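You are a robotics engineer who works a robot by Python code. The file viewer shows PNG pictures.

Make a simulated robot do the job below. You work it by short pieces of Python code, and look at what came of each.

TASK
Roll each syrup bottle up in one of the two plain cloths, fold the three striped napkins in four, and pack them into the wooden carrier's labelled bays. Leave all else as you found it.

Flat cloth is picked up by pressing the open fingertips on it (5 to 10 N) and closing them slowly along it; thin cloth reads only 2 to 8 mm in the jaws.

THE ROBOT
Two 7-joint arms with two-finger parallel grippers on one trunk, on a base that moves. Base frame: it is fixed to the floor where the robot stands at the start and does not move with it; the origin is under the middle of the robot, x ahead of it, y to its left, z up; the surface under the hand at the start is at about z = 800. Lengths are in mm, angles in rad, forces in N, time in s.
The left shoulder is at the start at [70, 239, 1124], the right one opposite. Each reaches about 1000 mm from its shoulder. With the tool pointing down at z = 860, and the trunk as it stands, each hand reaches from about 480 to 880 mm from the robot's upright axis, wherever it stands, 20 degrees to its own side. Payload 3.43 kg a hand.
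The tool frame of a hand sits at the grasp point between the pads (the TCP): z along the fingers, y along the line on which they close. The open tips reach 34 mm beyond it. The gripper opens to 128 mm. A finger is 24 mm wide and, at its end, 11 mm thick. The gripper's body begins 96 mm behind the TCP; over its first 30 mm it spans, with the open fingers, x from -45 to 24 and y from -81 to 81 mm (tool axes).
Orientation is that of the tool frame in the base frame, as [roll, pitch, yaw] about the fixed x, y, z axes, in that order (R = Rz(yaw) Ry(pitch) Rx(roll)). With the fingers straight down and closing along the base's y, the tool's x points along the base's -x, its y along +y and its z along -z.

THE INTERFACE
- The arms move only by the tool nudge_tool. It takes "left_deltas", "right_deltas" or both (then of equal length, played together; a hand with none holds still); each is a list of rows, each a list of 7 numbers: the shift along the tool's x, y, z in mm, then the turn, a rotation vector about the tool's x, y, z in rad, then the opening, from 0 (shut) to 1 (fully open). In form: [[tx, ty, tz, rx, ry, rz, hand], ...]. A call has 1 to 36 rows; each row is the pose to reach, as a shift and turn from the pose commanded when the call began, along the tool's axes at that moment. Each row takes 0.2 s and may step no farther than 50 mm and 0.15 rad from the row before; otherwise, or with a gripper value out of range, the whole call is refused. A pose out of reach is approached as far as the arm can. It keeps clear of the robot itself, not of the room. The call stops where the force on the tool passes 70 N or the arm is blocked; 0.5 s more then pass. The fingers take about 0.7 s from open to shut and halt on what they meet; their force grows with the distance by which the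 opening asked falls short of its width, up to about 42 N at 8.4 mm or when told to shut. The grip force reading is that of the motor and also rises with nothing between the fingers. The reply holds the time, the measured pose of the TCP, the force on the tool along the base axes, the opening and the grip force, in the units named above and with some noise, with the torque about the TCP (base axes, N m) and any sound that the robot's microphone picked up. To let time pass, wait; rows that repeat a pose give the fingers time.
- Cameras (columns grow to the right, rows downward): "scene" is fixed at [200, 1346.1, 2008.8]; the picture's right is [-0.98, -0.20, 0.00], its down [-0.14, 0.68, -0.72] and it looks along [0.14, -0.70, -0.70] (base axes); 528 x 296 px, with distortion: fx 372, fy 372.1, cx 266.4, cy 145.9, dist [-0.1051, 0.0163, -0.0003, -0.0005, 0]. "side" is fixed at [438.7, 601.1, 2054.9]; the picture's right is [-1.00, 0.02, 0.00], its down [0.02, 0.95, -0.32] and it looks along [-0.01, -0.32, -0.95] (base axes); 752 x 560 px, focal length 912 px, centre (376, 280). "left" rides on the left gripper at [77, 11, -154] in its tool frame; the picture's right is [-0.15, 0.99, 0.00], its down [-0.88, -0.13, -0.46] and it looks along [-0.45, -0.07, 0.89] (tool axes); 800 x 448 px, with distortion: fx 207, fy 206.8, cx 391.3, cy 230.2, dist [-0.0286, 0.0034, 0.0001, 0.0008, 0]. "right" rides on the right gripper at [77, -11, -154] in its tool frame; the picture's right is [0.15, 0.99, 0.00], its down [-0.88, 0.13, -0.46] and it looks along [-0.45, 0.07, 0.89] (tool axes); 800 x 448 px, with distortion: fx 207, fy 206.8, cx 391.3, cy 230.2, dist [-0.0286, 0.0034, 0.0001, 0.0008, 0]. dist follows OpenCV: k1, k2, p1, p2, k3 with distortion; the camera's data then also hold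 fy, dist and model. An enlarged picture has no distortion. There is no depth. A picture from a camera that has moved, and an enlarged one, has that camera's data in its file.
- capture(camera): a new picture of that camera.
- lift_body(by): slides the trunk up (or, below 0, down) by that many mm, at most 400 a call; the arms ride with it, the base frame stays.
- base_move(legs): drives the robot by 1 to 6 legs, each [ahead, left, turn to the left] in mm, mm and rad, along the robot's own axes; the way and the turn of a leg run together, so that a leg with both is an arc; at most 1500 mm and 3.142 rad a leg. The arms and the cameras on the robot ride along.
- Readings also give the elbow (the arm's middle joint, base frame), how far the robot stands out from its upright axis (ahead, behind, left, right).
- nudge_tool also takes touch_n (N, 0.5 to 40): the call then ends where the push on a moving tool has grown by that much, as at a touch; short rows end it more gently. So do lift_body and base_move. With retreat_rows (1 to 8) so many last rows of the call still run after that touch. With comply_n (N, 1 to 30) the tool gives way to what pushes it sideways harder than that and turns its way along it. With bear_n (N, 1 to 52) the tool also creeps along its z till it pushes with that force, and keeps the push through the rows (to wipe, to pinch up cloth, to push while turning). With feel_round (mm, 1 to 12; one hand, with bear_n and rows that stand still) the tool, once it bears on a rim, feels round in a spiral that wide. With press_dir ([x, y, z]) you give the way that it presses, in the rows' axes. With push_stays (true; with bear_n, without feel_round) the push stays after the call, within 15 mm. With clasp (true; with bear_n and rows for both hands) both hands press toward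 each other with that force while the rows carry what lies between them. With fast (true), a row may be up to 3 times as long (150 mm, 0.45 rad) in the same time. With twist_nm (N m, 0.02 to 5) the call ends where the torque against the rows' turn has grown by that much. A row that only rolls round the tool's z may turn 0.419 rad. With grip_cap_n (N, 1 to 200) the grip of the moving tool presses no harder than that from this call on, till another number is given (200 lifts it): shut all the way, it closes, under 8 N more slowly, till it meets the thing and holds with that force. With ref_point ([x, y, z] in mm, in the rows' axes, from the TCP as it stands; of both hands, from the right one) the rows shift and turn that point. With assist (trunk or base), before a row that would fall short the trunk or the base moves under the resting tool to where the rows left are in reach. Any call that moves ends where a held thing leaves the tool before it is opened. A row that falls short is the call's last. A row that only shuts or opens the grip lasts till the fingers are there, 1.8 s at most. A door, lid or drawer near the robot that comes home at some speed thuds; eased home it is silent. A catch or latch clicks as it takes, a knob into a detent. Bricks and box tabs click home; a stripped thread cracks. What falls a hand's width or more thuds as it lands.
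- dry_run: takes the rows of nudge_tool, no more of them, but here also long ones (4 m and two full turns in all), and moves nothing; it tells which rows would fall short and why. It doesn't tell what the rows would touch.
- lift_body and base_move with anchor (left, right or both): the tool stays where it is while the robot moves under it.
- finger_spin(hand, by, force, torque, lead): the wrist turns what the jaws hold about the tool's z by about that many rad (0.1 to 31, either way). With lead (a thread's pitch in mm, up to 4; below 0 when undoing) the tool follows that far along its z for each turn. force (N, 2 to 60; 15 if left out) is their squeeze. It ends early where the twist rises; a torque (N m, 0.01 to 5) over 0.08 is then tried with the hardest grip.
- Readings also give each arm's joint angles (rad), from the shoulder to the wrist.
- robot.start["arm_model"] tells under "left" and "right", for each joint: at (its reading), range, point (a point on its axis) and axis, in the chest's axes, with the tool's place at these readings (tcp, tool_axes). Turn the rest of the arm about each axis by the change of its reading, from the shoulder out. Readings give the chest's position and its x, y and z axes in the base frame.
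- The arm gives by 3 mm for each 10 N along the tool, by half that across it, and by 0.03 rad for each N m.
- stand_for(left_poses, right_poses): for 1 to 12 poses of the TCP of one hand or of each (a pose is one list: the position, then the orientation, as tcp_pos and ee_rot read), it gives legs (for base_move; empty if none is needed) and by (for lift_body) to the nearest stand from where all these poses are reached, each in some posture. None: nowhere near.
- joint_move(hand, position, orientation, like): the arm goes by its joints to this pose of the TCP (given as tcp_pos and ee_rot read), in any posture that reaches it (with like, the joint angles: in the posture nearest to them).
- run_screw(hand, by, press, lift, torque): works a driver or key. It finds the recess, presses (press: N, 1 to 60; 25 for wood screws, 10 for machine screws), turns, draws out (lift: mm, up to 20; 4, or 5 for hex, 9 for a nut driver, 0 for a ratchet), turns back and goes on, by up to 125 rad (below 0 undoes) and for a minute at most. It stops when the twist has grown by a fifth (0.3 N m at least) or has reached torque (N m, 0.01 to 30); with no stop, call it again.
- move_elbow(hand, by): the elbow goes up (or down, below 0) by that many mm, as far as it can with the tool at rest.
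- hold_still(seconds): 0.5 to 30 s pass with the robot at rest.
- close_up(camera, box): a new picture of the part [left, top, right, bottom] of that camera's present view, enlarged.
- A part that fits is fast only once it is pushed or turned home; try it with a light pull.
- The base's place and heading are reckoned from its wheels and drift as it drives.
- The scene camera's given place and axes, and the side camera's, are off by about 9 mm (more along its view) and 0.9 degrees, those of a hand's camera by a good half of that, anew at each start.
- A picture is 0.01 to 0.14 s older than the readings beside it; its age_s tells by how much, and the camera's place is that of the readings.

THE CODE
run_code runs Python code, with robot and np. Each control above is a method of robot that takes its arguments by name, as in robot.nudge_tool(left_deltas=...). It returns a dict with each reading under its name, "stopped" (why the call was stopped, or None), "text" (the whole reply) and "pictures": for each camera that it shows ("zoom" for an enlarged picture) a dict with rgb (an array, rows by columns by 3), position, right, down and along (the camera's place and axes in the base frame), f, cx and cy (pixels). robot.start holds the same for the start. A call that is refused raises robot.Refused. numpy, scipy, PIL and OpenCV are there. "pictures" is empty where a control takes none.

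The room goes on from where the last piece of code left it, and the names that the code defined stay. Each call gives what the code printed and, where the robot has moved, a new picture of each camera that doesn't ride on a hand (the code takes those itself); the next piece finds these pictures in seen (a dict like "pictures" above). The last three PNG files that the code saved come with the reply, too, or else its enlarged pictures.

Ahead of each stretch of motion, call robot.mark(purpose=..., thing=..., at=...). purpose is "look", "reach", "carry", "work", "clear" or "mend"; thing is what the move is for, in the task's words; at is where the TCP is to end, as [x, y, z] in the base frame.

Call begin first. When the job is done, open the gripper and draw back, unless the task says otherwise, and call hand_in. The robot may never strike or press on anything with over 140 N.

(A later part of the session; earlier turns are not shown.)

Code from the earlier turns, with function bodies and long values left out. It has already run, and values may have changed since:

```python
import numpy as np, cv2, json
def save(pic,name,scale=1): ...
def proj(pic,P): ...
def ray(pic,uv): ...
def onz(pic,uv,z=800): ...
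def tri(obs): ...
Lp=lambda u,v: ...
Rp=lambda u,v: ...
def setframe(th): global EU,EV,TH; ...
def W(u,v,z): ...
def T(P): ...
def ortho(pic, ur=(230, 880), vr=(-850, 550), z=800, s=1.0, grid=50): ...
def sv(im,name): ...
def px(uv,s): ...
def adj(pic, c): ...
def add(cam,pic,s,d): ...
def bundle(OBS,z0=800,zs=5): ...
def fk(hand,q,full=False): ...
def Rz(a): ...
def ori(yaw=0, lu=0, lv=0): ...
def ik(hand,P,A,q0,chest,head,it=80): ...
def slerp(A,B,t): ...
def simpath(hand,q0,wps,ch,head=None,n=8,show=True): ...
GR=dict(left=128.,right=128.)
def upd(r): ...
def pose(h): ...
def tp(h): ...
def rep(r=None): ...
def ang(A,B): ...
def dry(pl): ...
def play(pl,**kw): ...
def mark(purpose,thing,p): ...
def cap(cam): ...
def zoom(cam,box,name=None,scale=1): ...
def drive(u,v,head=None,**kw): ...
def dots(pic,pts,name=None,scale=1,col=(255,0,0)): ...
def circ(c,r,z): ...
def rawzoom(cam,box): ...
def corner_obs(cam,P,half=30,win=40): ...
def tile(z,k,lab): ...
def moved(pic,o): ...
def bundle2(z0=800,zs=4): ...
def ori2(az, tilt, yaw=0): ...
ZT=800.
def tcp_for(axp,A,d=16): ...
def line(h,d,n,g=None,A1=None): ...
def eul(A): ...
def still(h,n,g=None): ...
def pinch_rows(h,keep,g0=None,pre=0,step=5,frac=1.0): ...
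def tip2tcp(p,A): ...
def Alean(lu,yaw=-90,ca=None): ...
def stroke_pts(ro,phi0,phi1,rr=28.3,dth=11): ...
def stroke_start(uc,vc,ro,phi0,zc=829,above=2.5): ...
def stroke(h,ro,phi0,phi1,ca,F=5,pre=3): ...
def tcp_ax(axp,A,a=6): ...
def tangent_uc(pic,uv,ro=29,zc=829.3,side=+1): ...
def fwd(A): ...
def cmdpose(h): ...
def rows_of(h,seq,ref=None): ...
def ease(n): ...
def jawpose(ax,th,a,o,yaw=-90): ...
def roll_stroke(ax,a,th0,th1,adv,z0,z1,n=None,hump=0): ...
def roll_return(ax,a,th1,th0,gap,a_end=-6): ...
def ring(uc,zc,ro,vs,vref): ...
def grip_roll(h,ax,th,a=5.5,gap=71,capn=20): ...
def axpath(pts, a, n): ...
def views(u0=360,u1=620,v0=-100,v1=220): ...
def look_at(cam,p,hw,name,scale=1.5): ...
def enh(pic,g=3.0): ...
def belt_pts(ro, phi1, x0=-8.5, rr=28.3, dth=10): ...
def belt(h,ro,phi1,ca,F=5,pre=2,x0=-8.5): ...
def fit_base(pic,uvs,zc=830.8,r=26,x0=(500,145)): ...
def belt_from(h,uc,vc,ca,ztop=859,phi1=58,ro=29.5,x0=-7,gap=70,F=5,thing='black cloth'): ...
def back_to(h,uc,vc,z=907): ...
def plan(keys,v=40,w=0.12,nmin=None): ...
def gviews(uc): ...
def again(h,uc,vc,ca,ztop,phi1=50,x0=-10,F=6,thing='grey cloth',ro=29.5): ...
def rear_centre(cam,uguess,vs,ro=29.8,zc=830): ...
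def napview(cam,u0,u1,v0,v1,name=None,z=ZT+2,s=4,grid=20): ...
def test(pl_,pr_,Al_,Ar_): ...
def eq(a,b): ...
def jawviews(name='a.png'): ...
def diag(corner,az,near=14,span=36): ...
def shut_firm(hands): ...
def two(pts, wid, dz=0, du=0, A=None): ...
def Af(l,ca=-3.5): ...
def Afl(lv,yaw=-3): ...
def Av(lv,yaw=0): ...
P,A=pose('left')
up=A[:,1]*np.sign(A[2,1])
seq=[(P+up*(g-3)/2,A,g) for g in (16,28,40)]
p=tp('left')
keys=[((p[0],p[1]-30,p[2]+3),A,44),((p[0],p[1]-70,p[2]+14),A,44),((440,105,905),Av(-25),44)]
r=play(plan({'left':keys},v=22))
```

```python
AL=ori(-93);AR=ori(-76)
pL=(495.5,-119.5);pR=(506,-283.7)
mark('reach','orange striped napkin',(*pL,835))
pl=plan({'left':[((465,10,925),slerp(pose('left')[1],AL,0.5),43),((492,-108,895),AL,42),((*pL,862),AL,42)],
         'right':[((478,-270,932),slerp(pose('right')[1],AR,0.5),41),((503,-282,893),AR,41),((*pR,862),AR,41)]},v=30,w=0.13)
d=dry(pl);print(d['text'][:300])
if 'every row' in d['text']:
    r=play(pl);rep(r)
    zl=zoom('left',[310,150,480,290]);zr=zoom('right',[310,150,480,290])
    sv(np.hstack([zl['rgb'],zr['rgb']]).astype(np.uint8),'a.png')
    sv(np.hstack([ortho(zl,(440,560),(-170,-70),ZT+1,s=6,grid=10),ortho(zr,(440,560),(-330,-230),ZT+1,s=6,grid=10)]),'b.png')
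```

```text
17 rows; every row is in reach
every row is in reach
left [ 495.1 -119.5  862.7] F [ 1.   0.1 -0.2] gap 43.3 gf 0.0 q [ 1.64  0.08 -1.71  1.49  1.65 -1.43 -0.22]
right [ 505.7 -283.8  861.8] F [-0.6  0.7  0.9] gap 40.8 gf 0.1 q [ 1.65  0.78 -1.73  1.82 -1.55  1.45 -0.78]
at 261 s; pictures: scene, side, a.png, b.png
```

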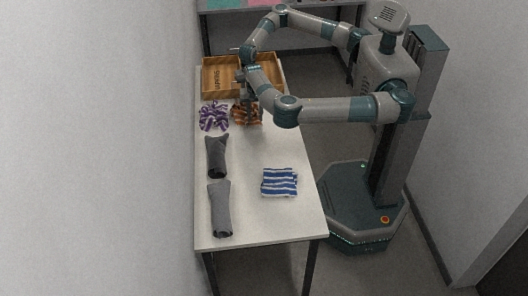

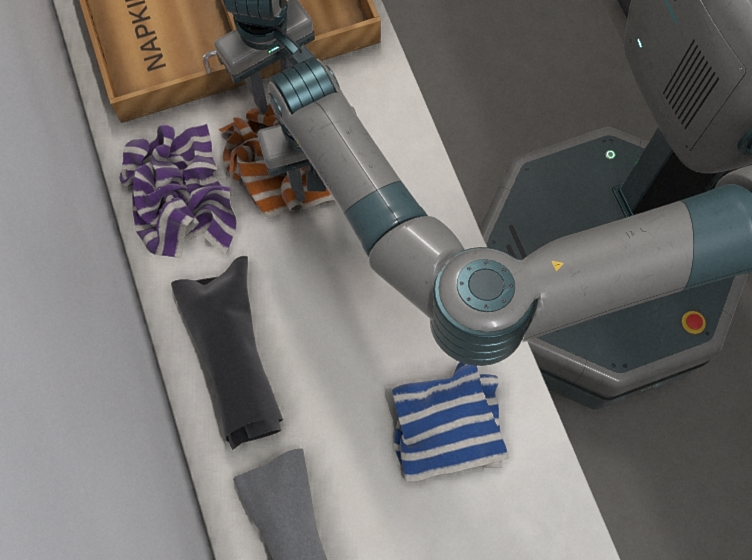

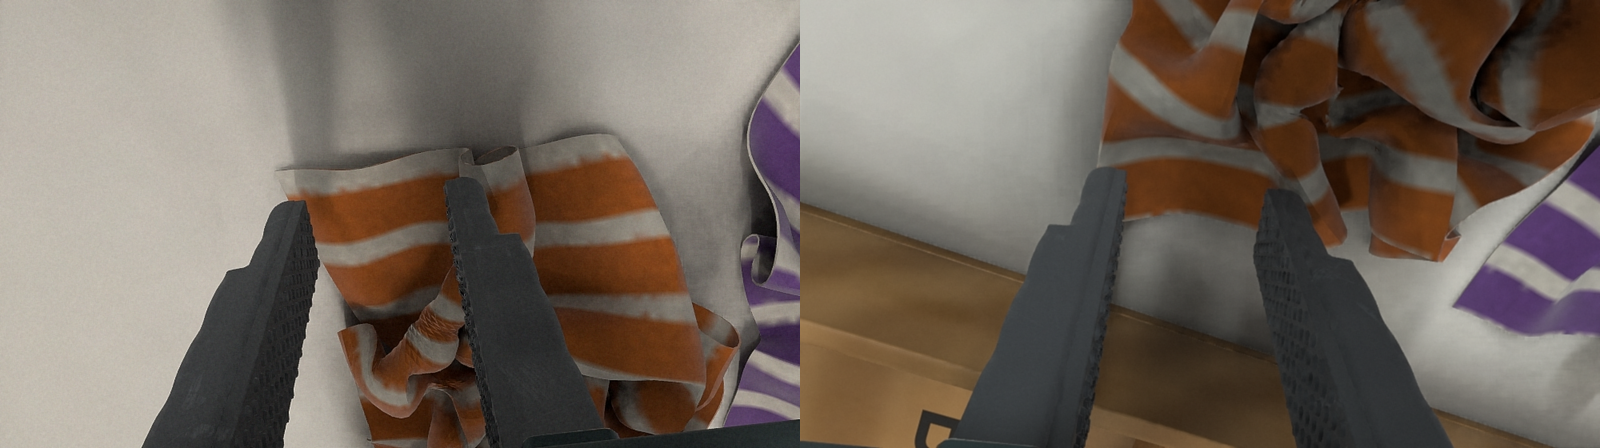

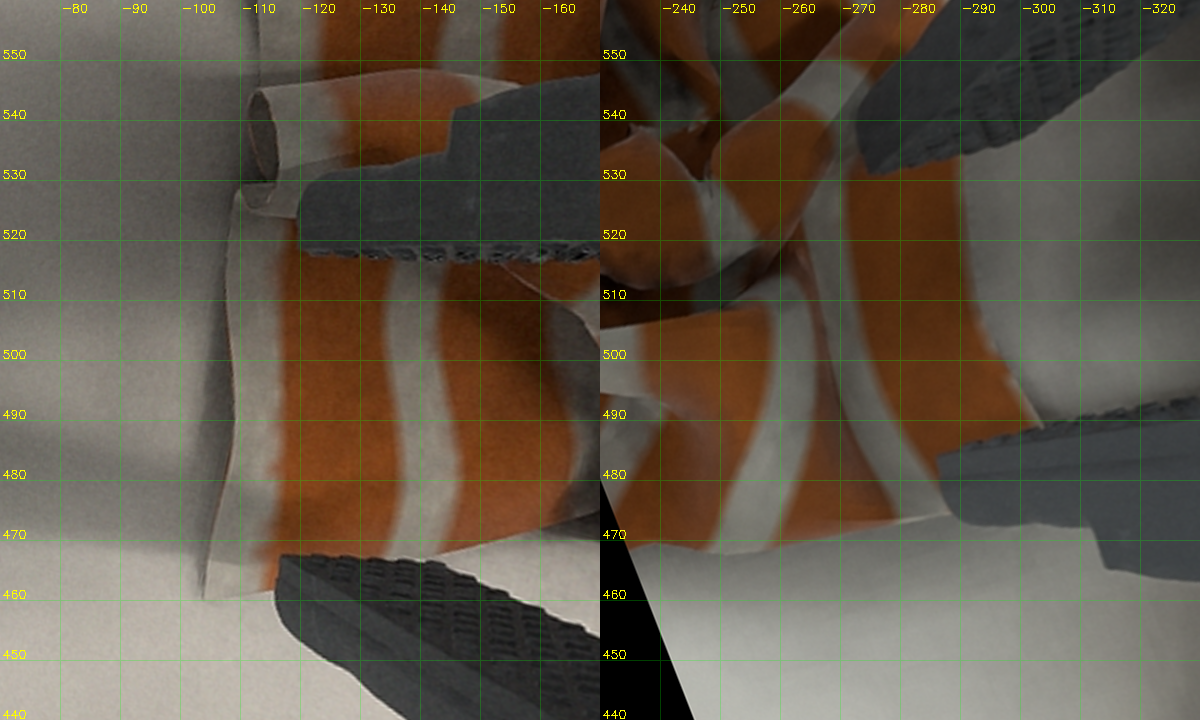

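```python
GR['left']=43.3;GR['right']=40.8
r=play(plan({'left':[((495.5,-119,836),AL,43.3)],'right':[((507.5,-284.5,836),AR,40.8)]},v=13));rep(r)
a,b=eq(pinch_rows('left',(1,0,0),pre=4,step=4),pinch_rows('right',(1,0,0),pre=4,step=4))
r=upd(robot.nudge_tool(left_deltas=a,right_deltas=b,bear_n=8));GR['left']=GR['right']=0;rep(r)
jawviews()
```

```text
left [ 495.1 -119.1  836.4] F [0.8 0.1 1.7] gap 43.3 gf 0.1 q [ 1.6   0.07 -1.73  1.48  1.61 -1.41 -0.22]
right [ 507.5 -284.9  836.3] F [-0.8  0.1  1.1] gap 40.8 gf 0.0 q [ 1.61  0.78 -1.75  1.8  -1.58  1.41 -0.79]
left [ 513.9 -120.   836. ] F [-1.4  0.3  8.2] gap 0.0 gf 32.7 q [ 1.59  0.06 -1.73  1.41  1.61 -1.42 -0.28]
right [ 525.3 -280.4  835.6] F [-1.9  0.1  7.3] gap 4.3 gf 3.9 q [ 1.6   0.74 -1.74  1.73 -1.57  1.42 -0.84]
at 266 s; pictures: scene, side, a.png
```

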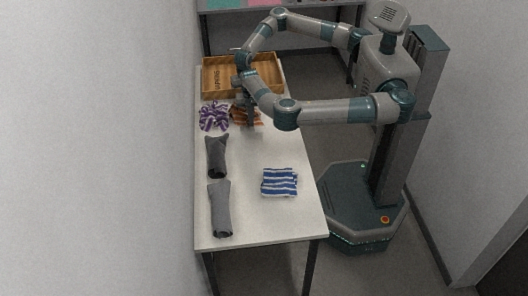

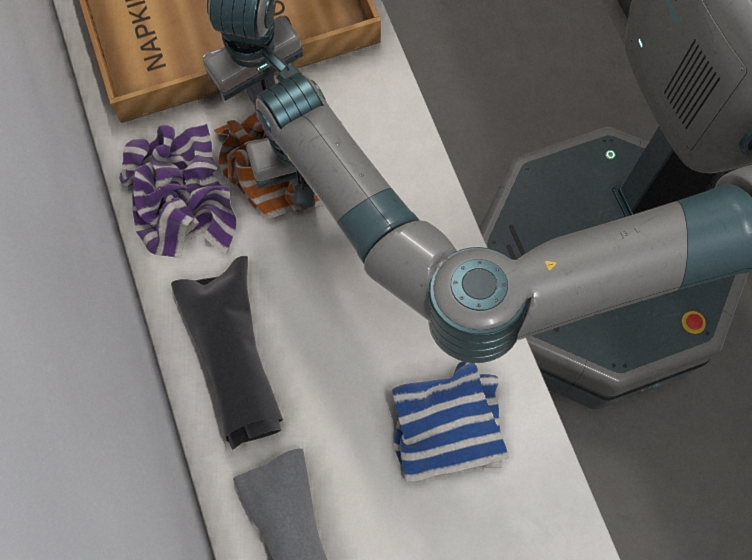

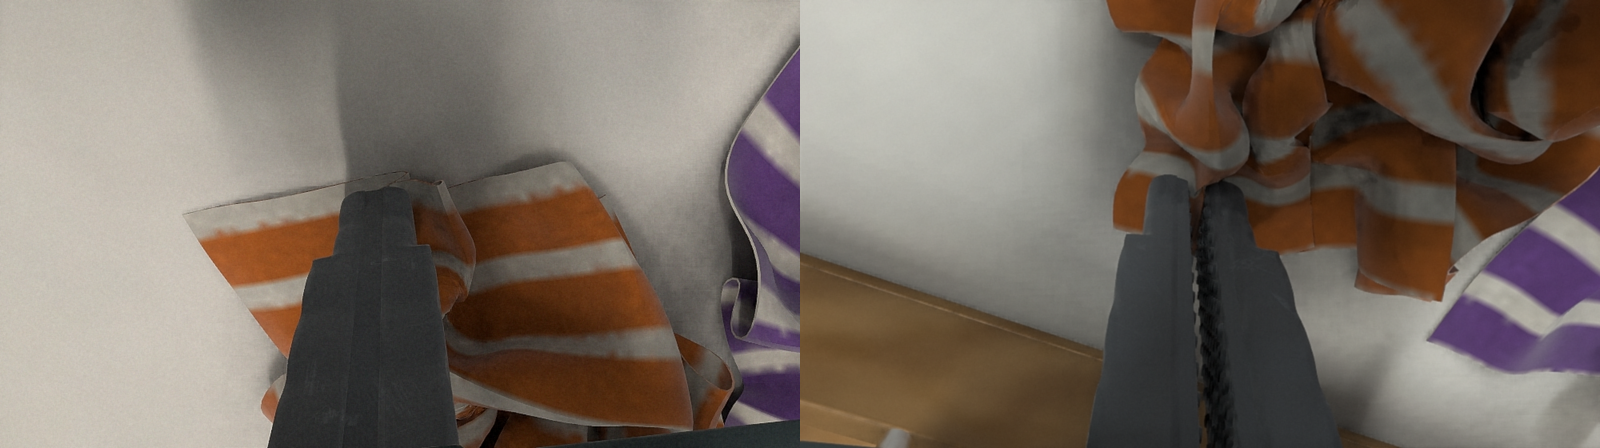

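```python
mark('mend','orange striped napkin',(494,-119,835))
AL=ori(-93,-2.2)
r=play(plan({'left':[((512,-119.5,846),AL,6),((496,-119,850),AL,40),((492.5,-119,836.5),AL,40)]},v=9));rep(r)
zl=zoom('left',[310,150,480,290],'a.png')
r=upd(robot.nudge_tool(left_deltas=pinch_rows('left',(1,0,0),g0=40,pre=4,step=4),bear_n=8));GR['left']=0;rep(r)
jawviews('b.png')
```

```text
left [ 492.8 -119.4  835.9] F [ 0.7 -0.5  1.5] gap 40.0 gf 0.1 q [ 1.6   0.08 -1.73  1.52  1.57 -1.41 -0.18]
right [ 525.9 -280.3  835.7] F [-1.6 -0.2  7.2] gap 4.3 gf 4.1 q [ 1.61  0.74 -1.74  1.73 -1.57  1.42 -0.84]
left [ 510.4 -120.1  835.3] F [-1.6 -0.6  8.2] gap 2.0 gf 41.5 q [ 1.59  0.06 -1.73  1.44  1.57 -1.42 -0.23]
right [ 525.9 -280.3  835.7] F [-0.5 -0.3  7.2] gap 2.0 gf 41.9 q [ 1.6   0.74 -1.74  1.73 -1.57  1.42 -0.84]
at 271 s; pictures: scene, side, a.png, b.png
```

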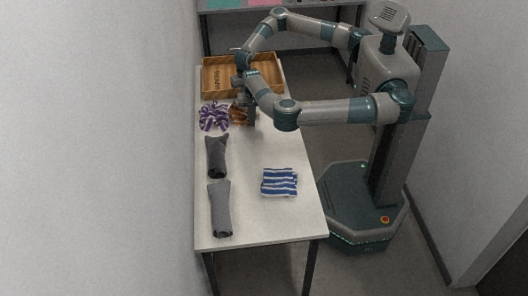

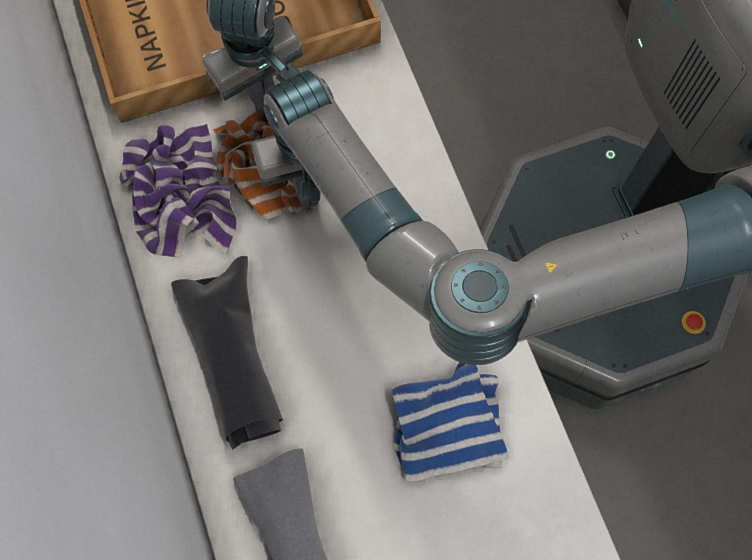

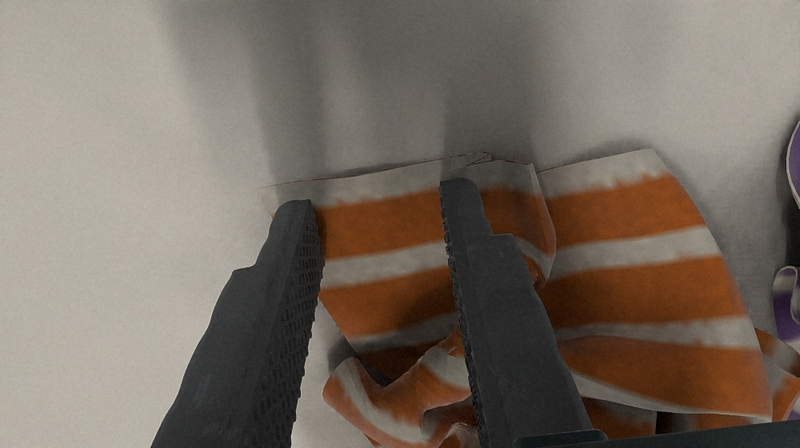

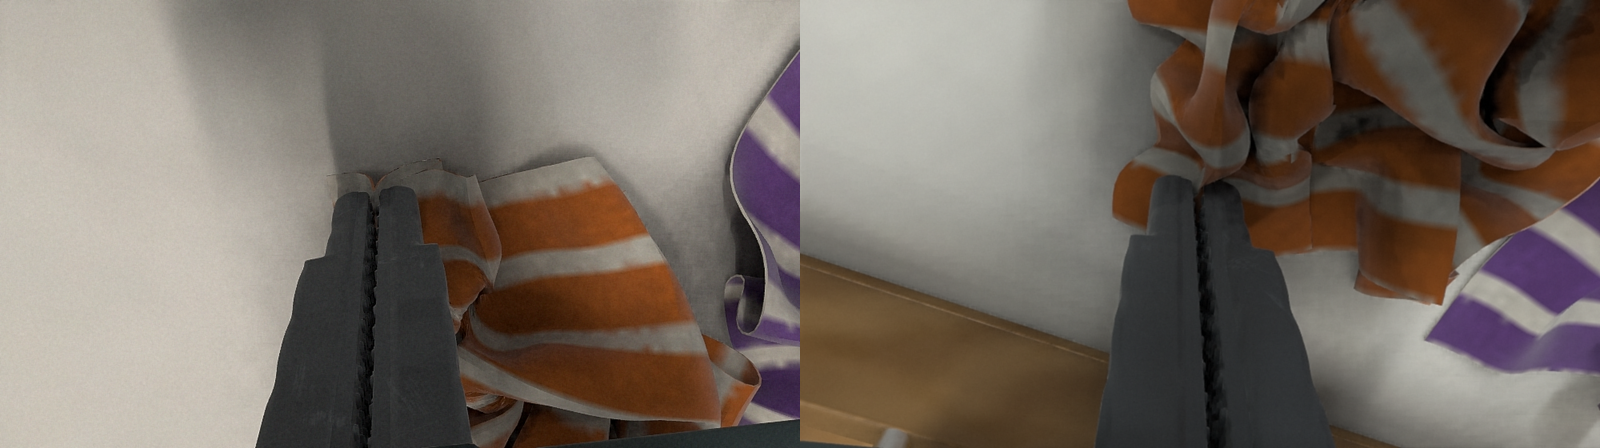

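```python
mark('work','orange striped napkin',(352,115,1100))
k=two([(480,-195,880,-3),(440,-160,975,-7),(385,-70,1050,-11),(352,-5,1072,-12)],[175,200,222,232])
k['right'][0]=(k['right'][0][0],slerp(AR,ori(-90,-3),0.5),0)
pl=plan(k,v=32)
d=dry(pl);print(d['text'][:300])
if 'every row' in d['text']:
    r=play(pl);rep(r)
    r=play({'left':line('left',(0,16,0),8),'right':line('right',(0,-16,0),8)},touch_n=3);rep(r)
    print('width',tp('left')[1]-tp('right')[1])
    look_at('scene',(360,-5,950),70,'a.png')
    look_at('side',(360,-5,950),200,'b.png',1.2)
    jawviews('c.png')
```

```text
15 rows; every row is in reach
every row is in reach
left [ 345.8  112.3 1103.3] F [ 0.3 -0.  -0.4] gap 2.0 gf 42.1 q [ 2.04  0.67 -1.41  2.26  1.93 -1.68  0.05]
right [ 343.9 -119.4 1103.2] F [0.  0.9 0.6] gap 2.0 gf 42.1 q [ 2.11  0.52 -1.5   2.2  -1.2   1.59  0.12]
STOPPED: stopped in row 8 (right hand): the force on the tool changed by as much as was asked; the commanded pose now lies on the row's line, as far along as the tool got
left [ 345.7  128.2 1103.3] F [ 0.2 -2.7 -1.2] gap 2.0 gf 42.1 q [ 2.04  0.71 -1.42  2.27  1.93 -1.68  0.01]
right [ 343.4 -134.7 1102.5] F [-0.1  3.6  0.6] gap 2.0 gf 42.2 q [ 2.1   0.56 -1.5   2.22 -1.2   1.6   0.11]
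width 262.97261473280446
at 278 s; pictures: scene, side, a.png, b.png, c.png
```

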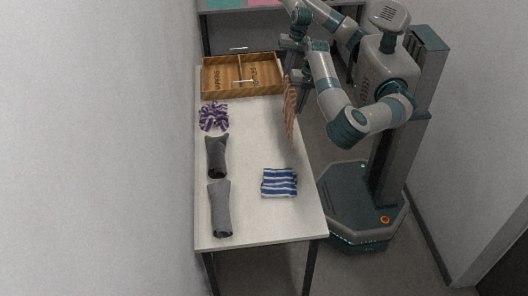

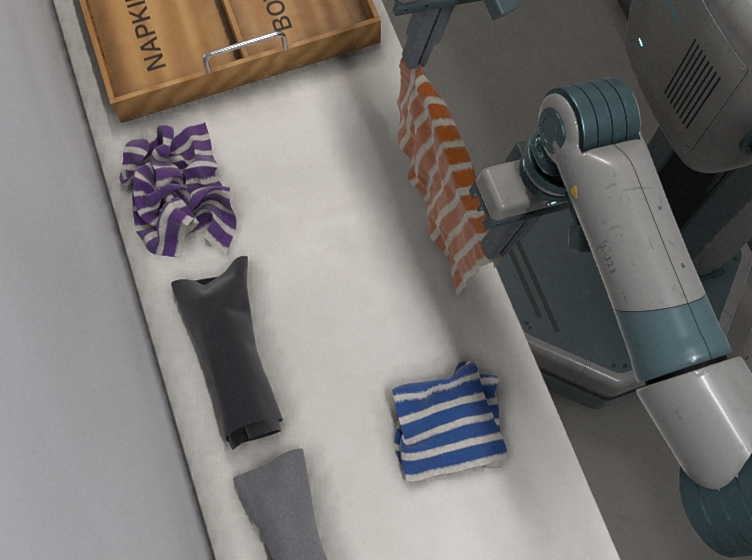

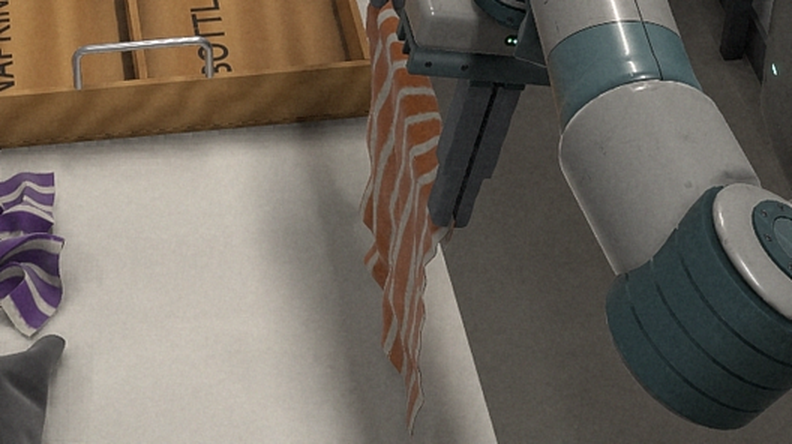

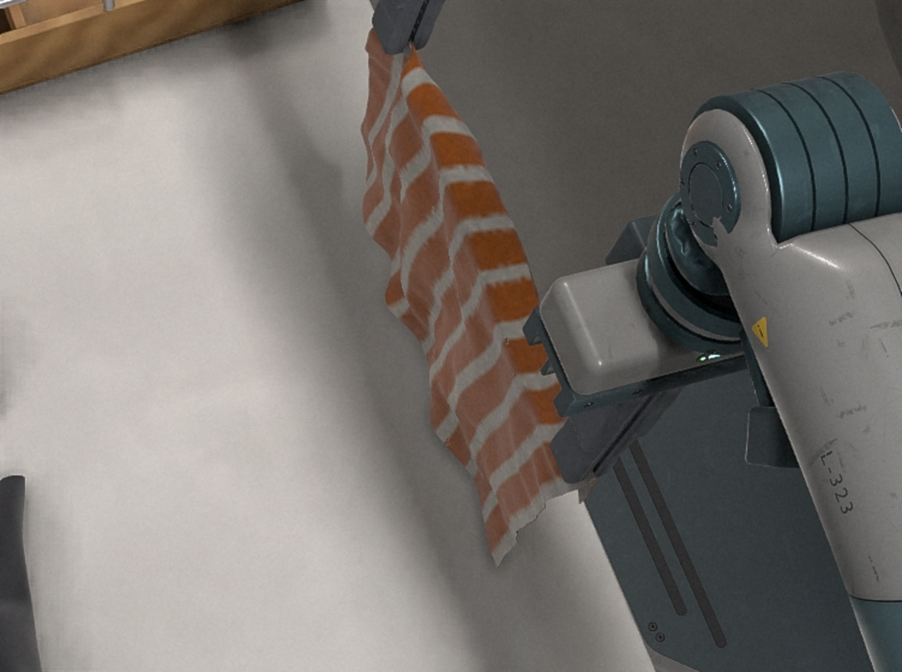

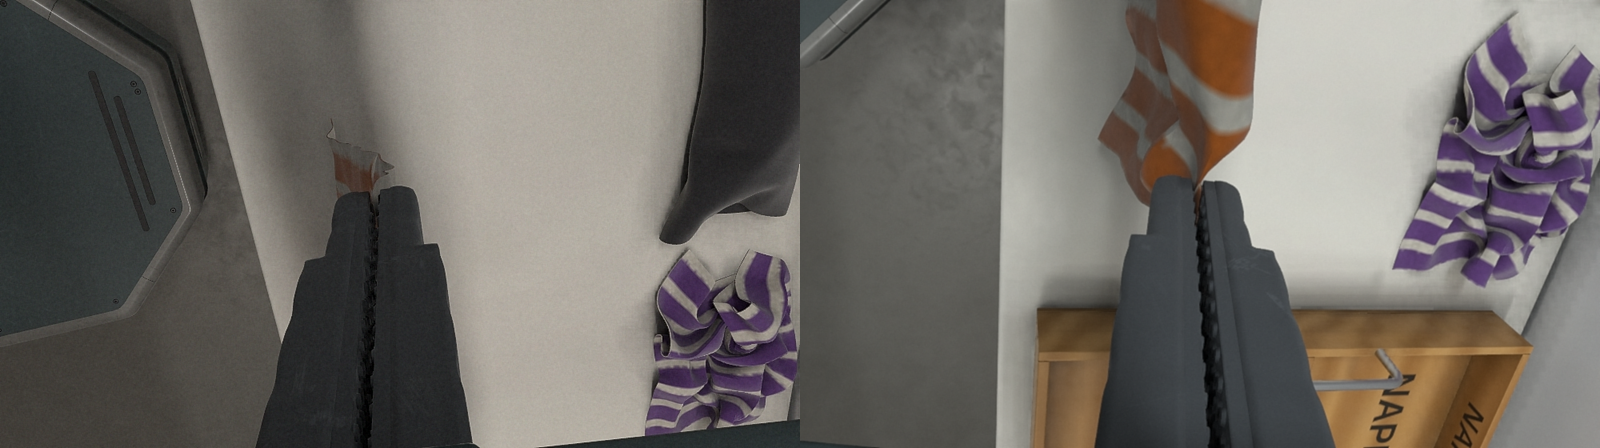

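```python
vc=-4;WID=259
k=two([(357,vc,1058,-12),(388,vc,1020,-8),(470,vc,950,0),(595,vc,876,12)],WID)
pl=plan(k,v=26)
d=dry(pl);print(d['text'][:300])
if 'every row' in d['text']:
    mark('work','orange striped napkin',k['left'][-1][0])
    r=play(pl);rep(r)
    napview('side',320,640,-190,180,'a.png',s=3,grid=20)
    napview('scene',320,640,-190,180,'b.png',s=3,grid=20)
    jawviews('c.png')
```

```text
15 rows; every row is in reach
every row is in reach
left [602.6 126.1 909.7] F [0.4 0.1 0.1] gap 2.0 gf 42.0 q [ 1.63  0.39 -1.62  1.17  1.78 -1.7  -0.78]
right [ 602.6 -133.4  910.9] F [-1.2  1.2  0.6] gap 2.0 gf 41.9 q [ 1.66  0.28 -1.68  1.12 -1.31  1.67 -0.74]
at 282 s; pictures: scene, side, a.png, b.png, c.png
```

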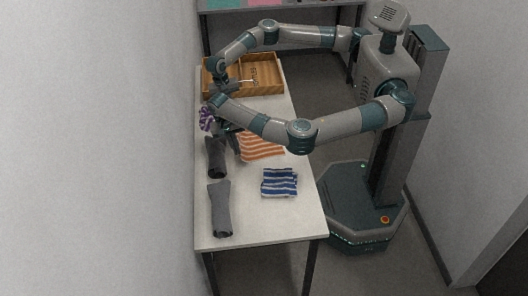

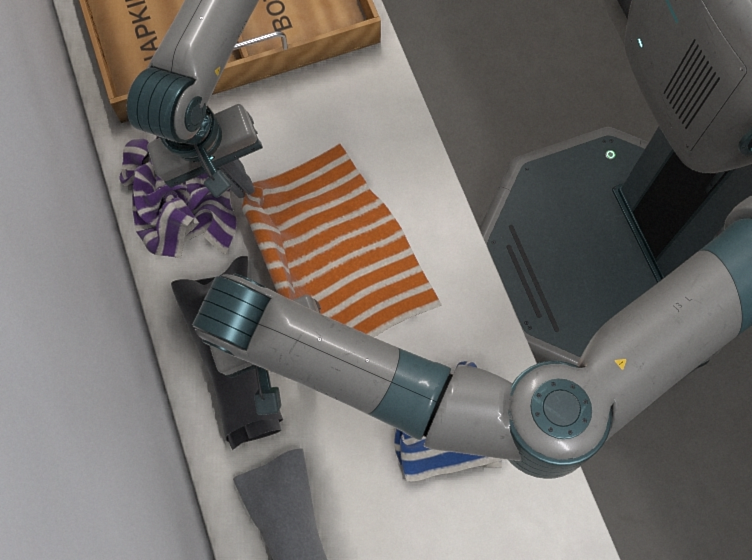

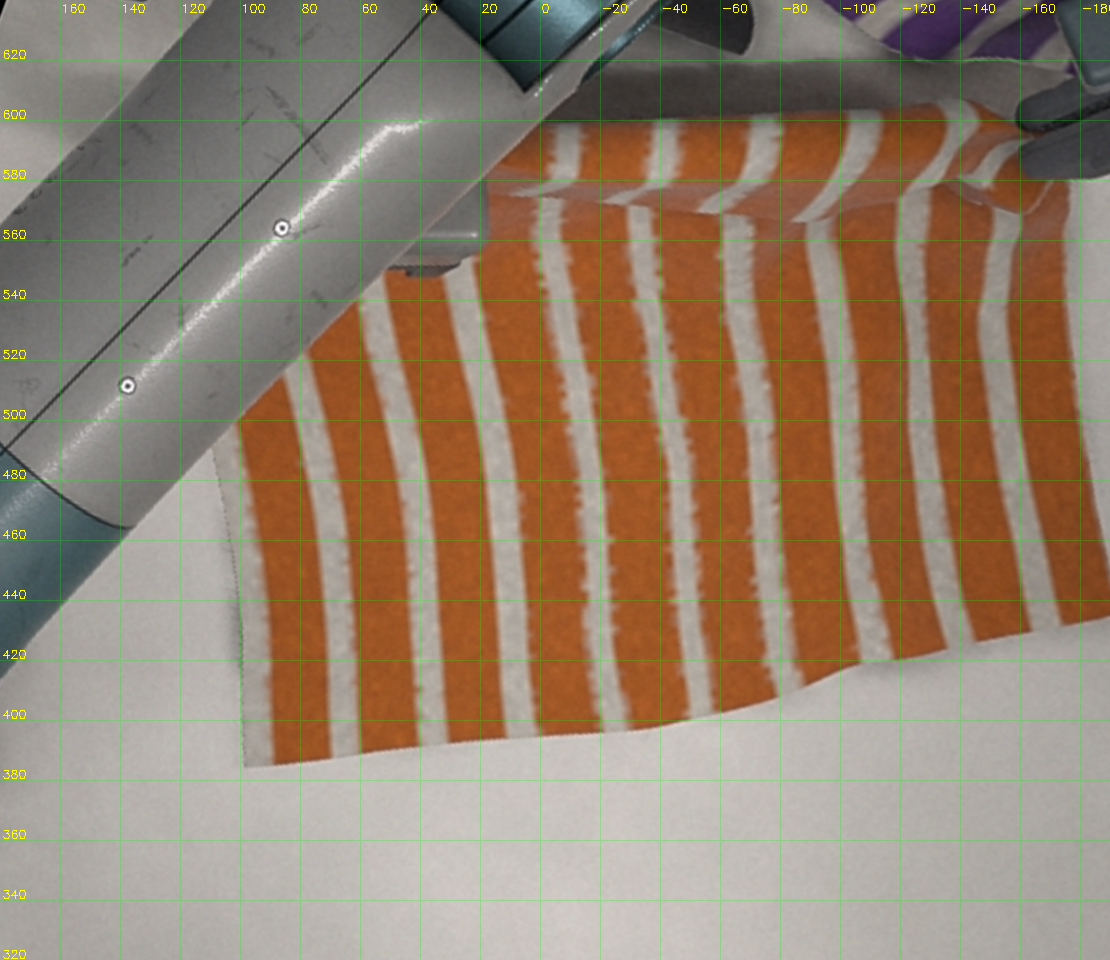

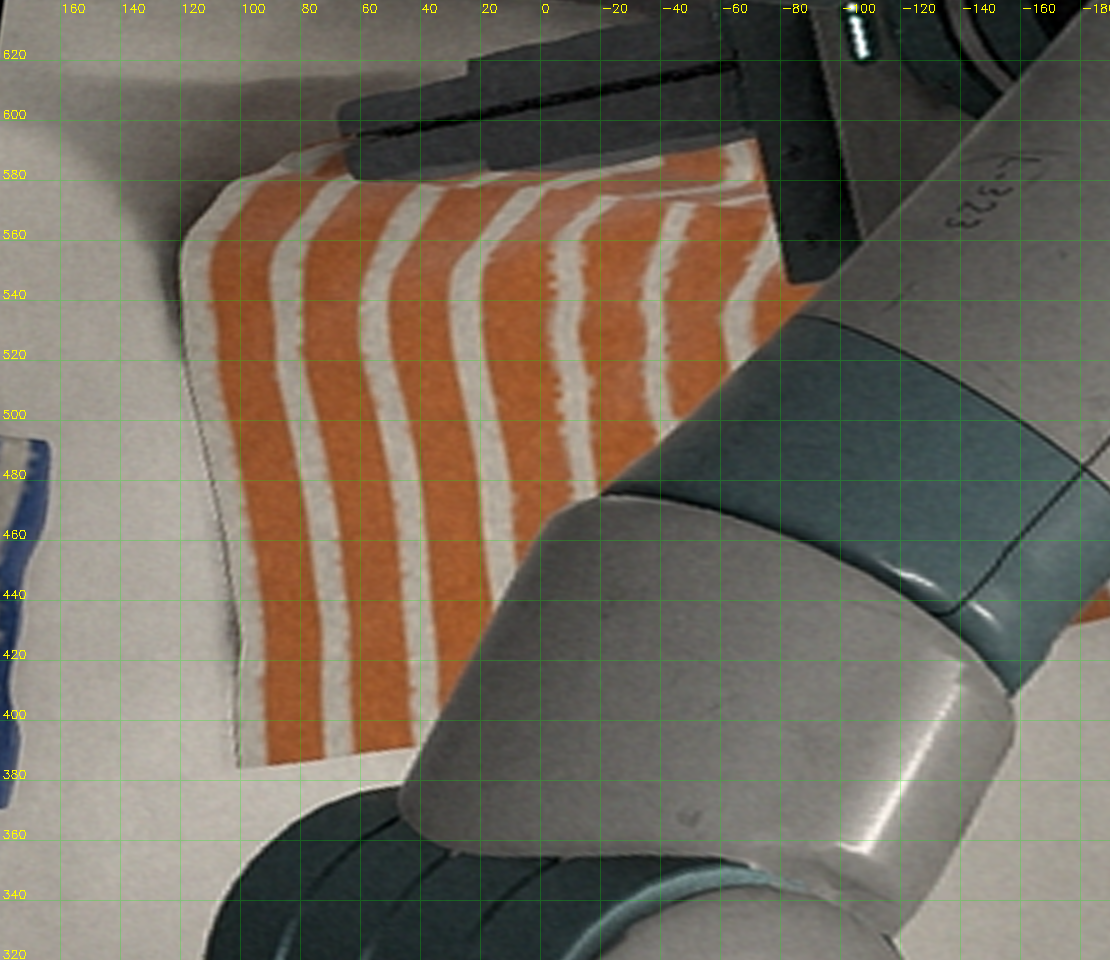

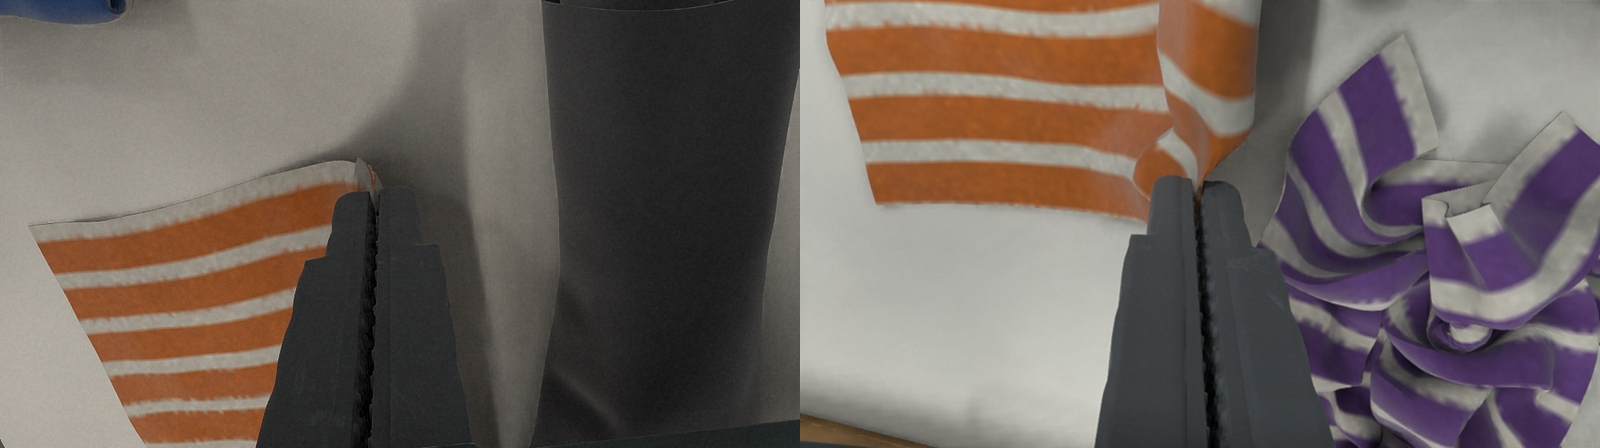

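```python
look_at('side',(590,-125,870),45,'a.png',1.0)
zoom('right',[340,120,460,250],'b.png')
napview('right',400,640,-230,-60,'c.png',s=4,grid=20)
```

```text
at 282 s; pictures: a.png, b.png, c.png
```

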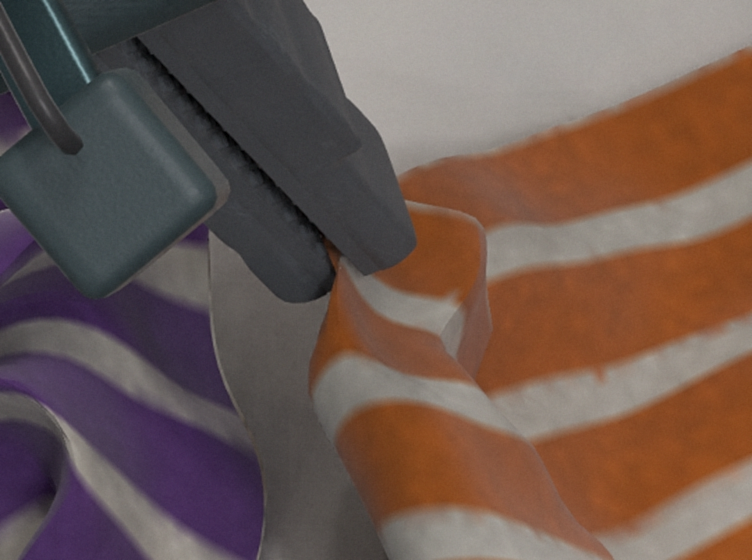

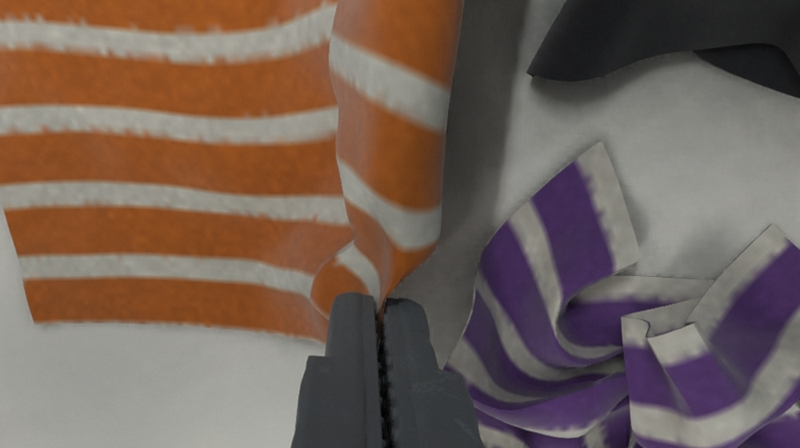

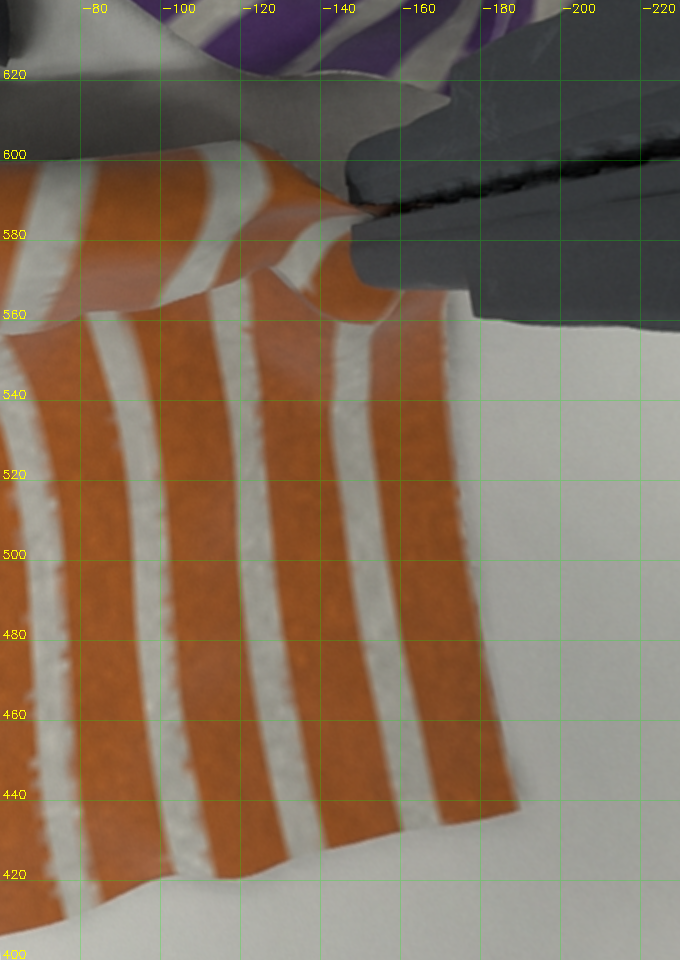

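```python
def tips(L,R):
    f=lambda s:[(tip2tcp(p[:3],Rz(np.radians(p[4]))@ori(-90,p[3])),Rz(np.radians(p[4]))@ori(-90,p[3]),0) for p in s]
    return dict(left=f(L),right=f(R))
k=tips([(545,112,886,12,3),(485,99,870,11,6),(431,86.5,838,8,8)],[(594,-140,864,12,3),(568,-147,853,11,6),(523,-156,836,8,9)])
pl=plan(k,v=20)
d=dry(pl);print(d['text'][:300])
if 'every row' in d['text']:
    mark('work','orange striped napkin',(431,86.5,835))
    r=play(pl);rep(r)
    napview('side',340,640,-220,150,'a.png',s=3,grid=20)
    jawviews('c.png')
    look_at('scene',(480,-30,820),55,'b.png')
```

```text
11 rows; every row is in reach
every row is in reach
left [436.2  85.8 872. ] F [ 0.3 -0.1  0.5] gap 2.0 gf 42.2 q [ 1.6   0.56 -1.65  1.89  1.72 -1.52 -0.11]
right [ 528.2 -155.2  869.7] F [-0.3  0.9  0.8] gap 2.0 gf 42.7 q [ 1.64  0.45 -1.72  1.54 -1.39  1.54 -0.65]
at 285 s; pictures: scene, side, a.png, c.png, b.png
```

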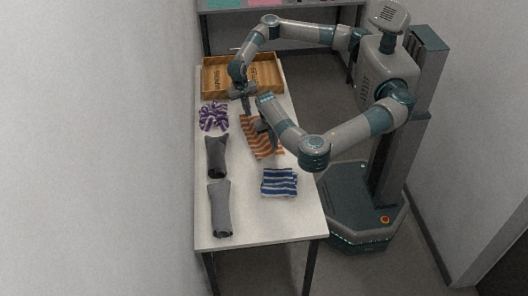

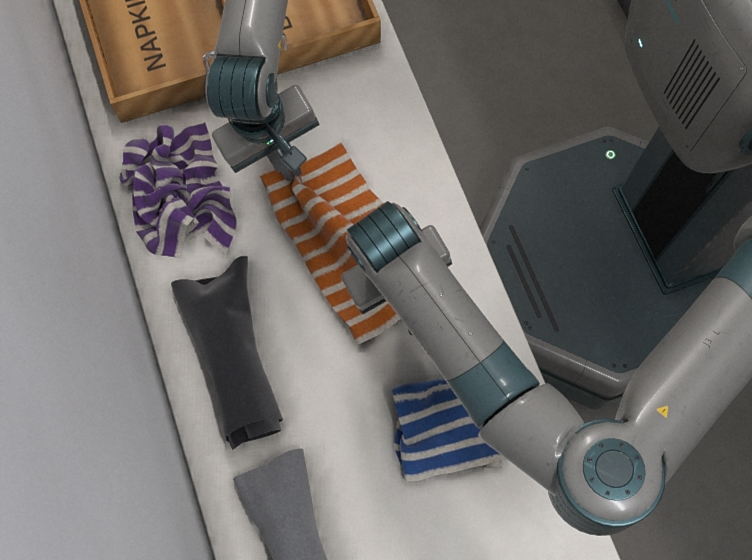

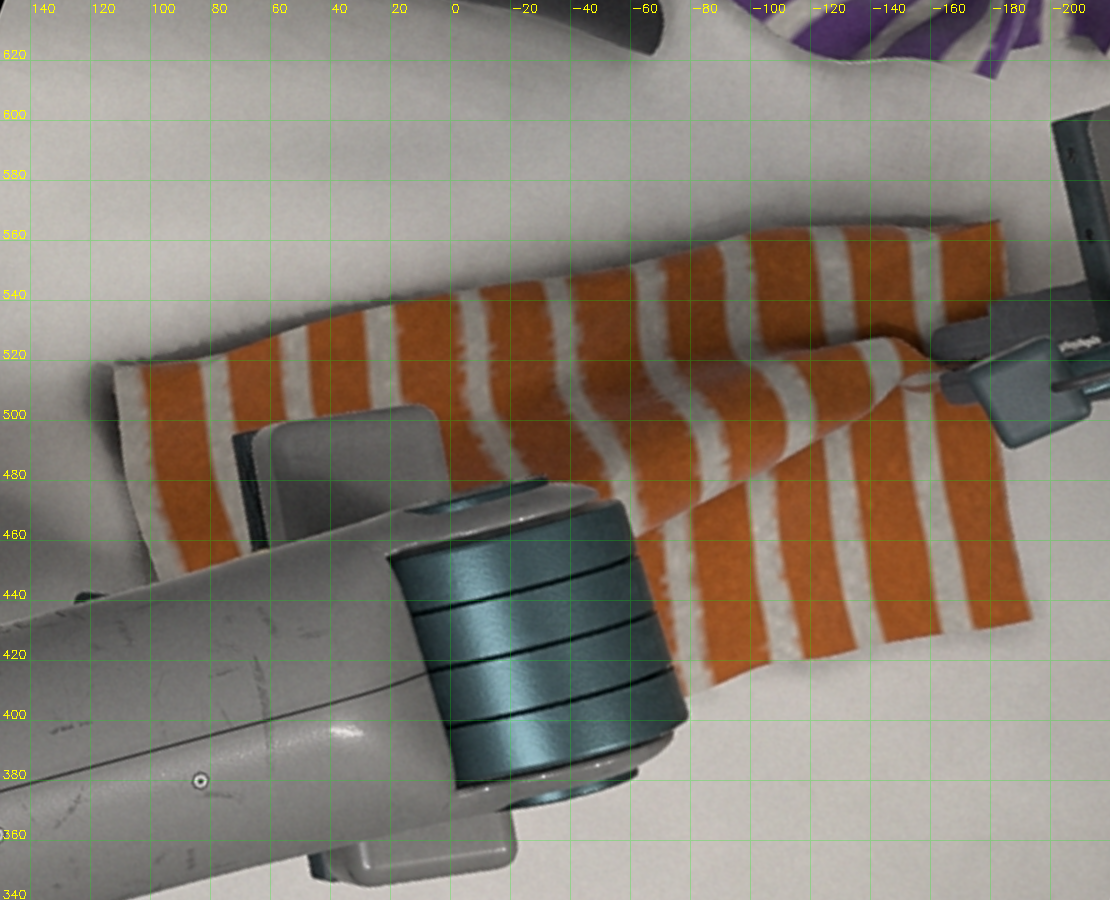

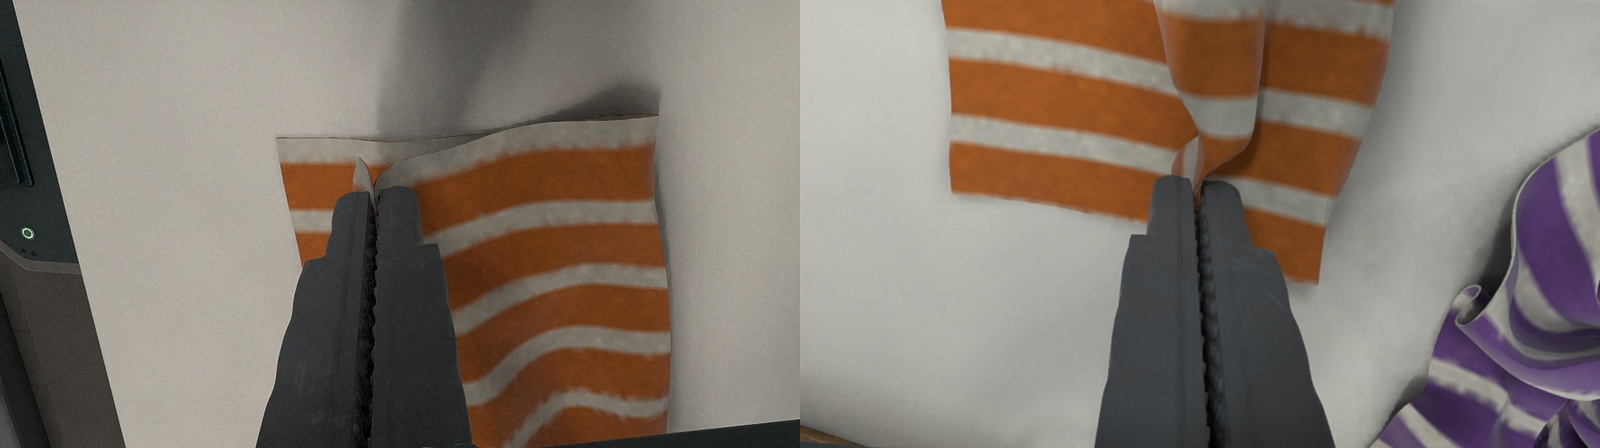

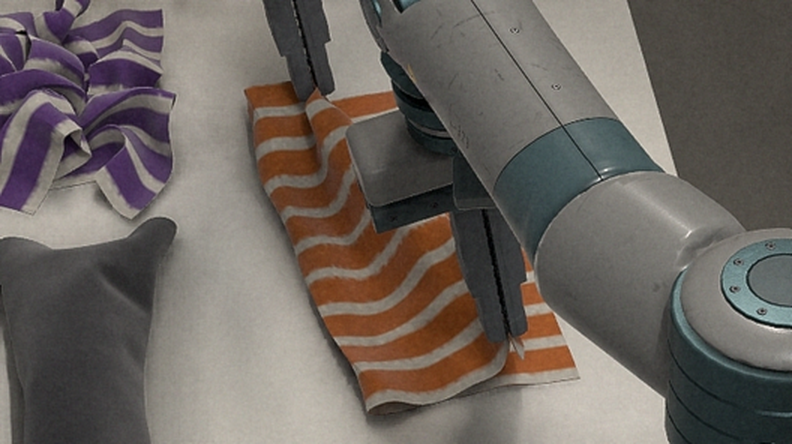

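```python
k=tips([(416,85,852,8,8),(392,82,846,6,8)],[(484,-161,870,8,9),(441,-169,866,6,9)])
r=play(plan(k,v=18));rep(r)
napview('side',340,640,-220,150,'a.png',s=3,grid=20)
jawviews('c.png')
look_at('scene',(450,-30,820),55,'b.png')
```

```text
left [395.3  82.8 879.7] F [1.  0.2 0. ] gap 2.0 gf 41.9 q [ 1.62  0.59 -1.64  2.06  1.69 -1.5   0.03]
right [ 443.7 -168.9  899.4] F [-0.5  1.1  0.5] gap 2.0 gf 42.2 q [ 1.69  0.58 -1.69  1.91 -1.4   1.53 -0.42]
at 287 s; pictures: scene, side, a.png, c.png, b.png
```

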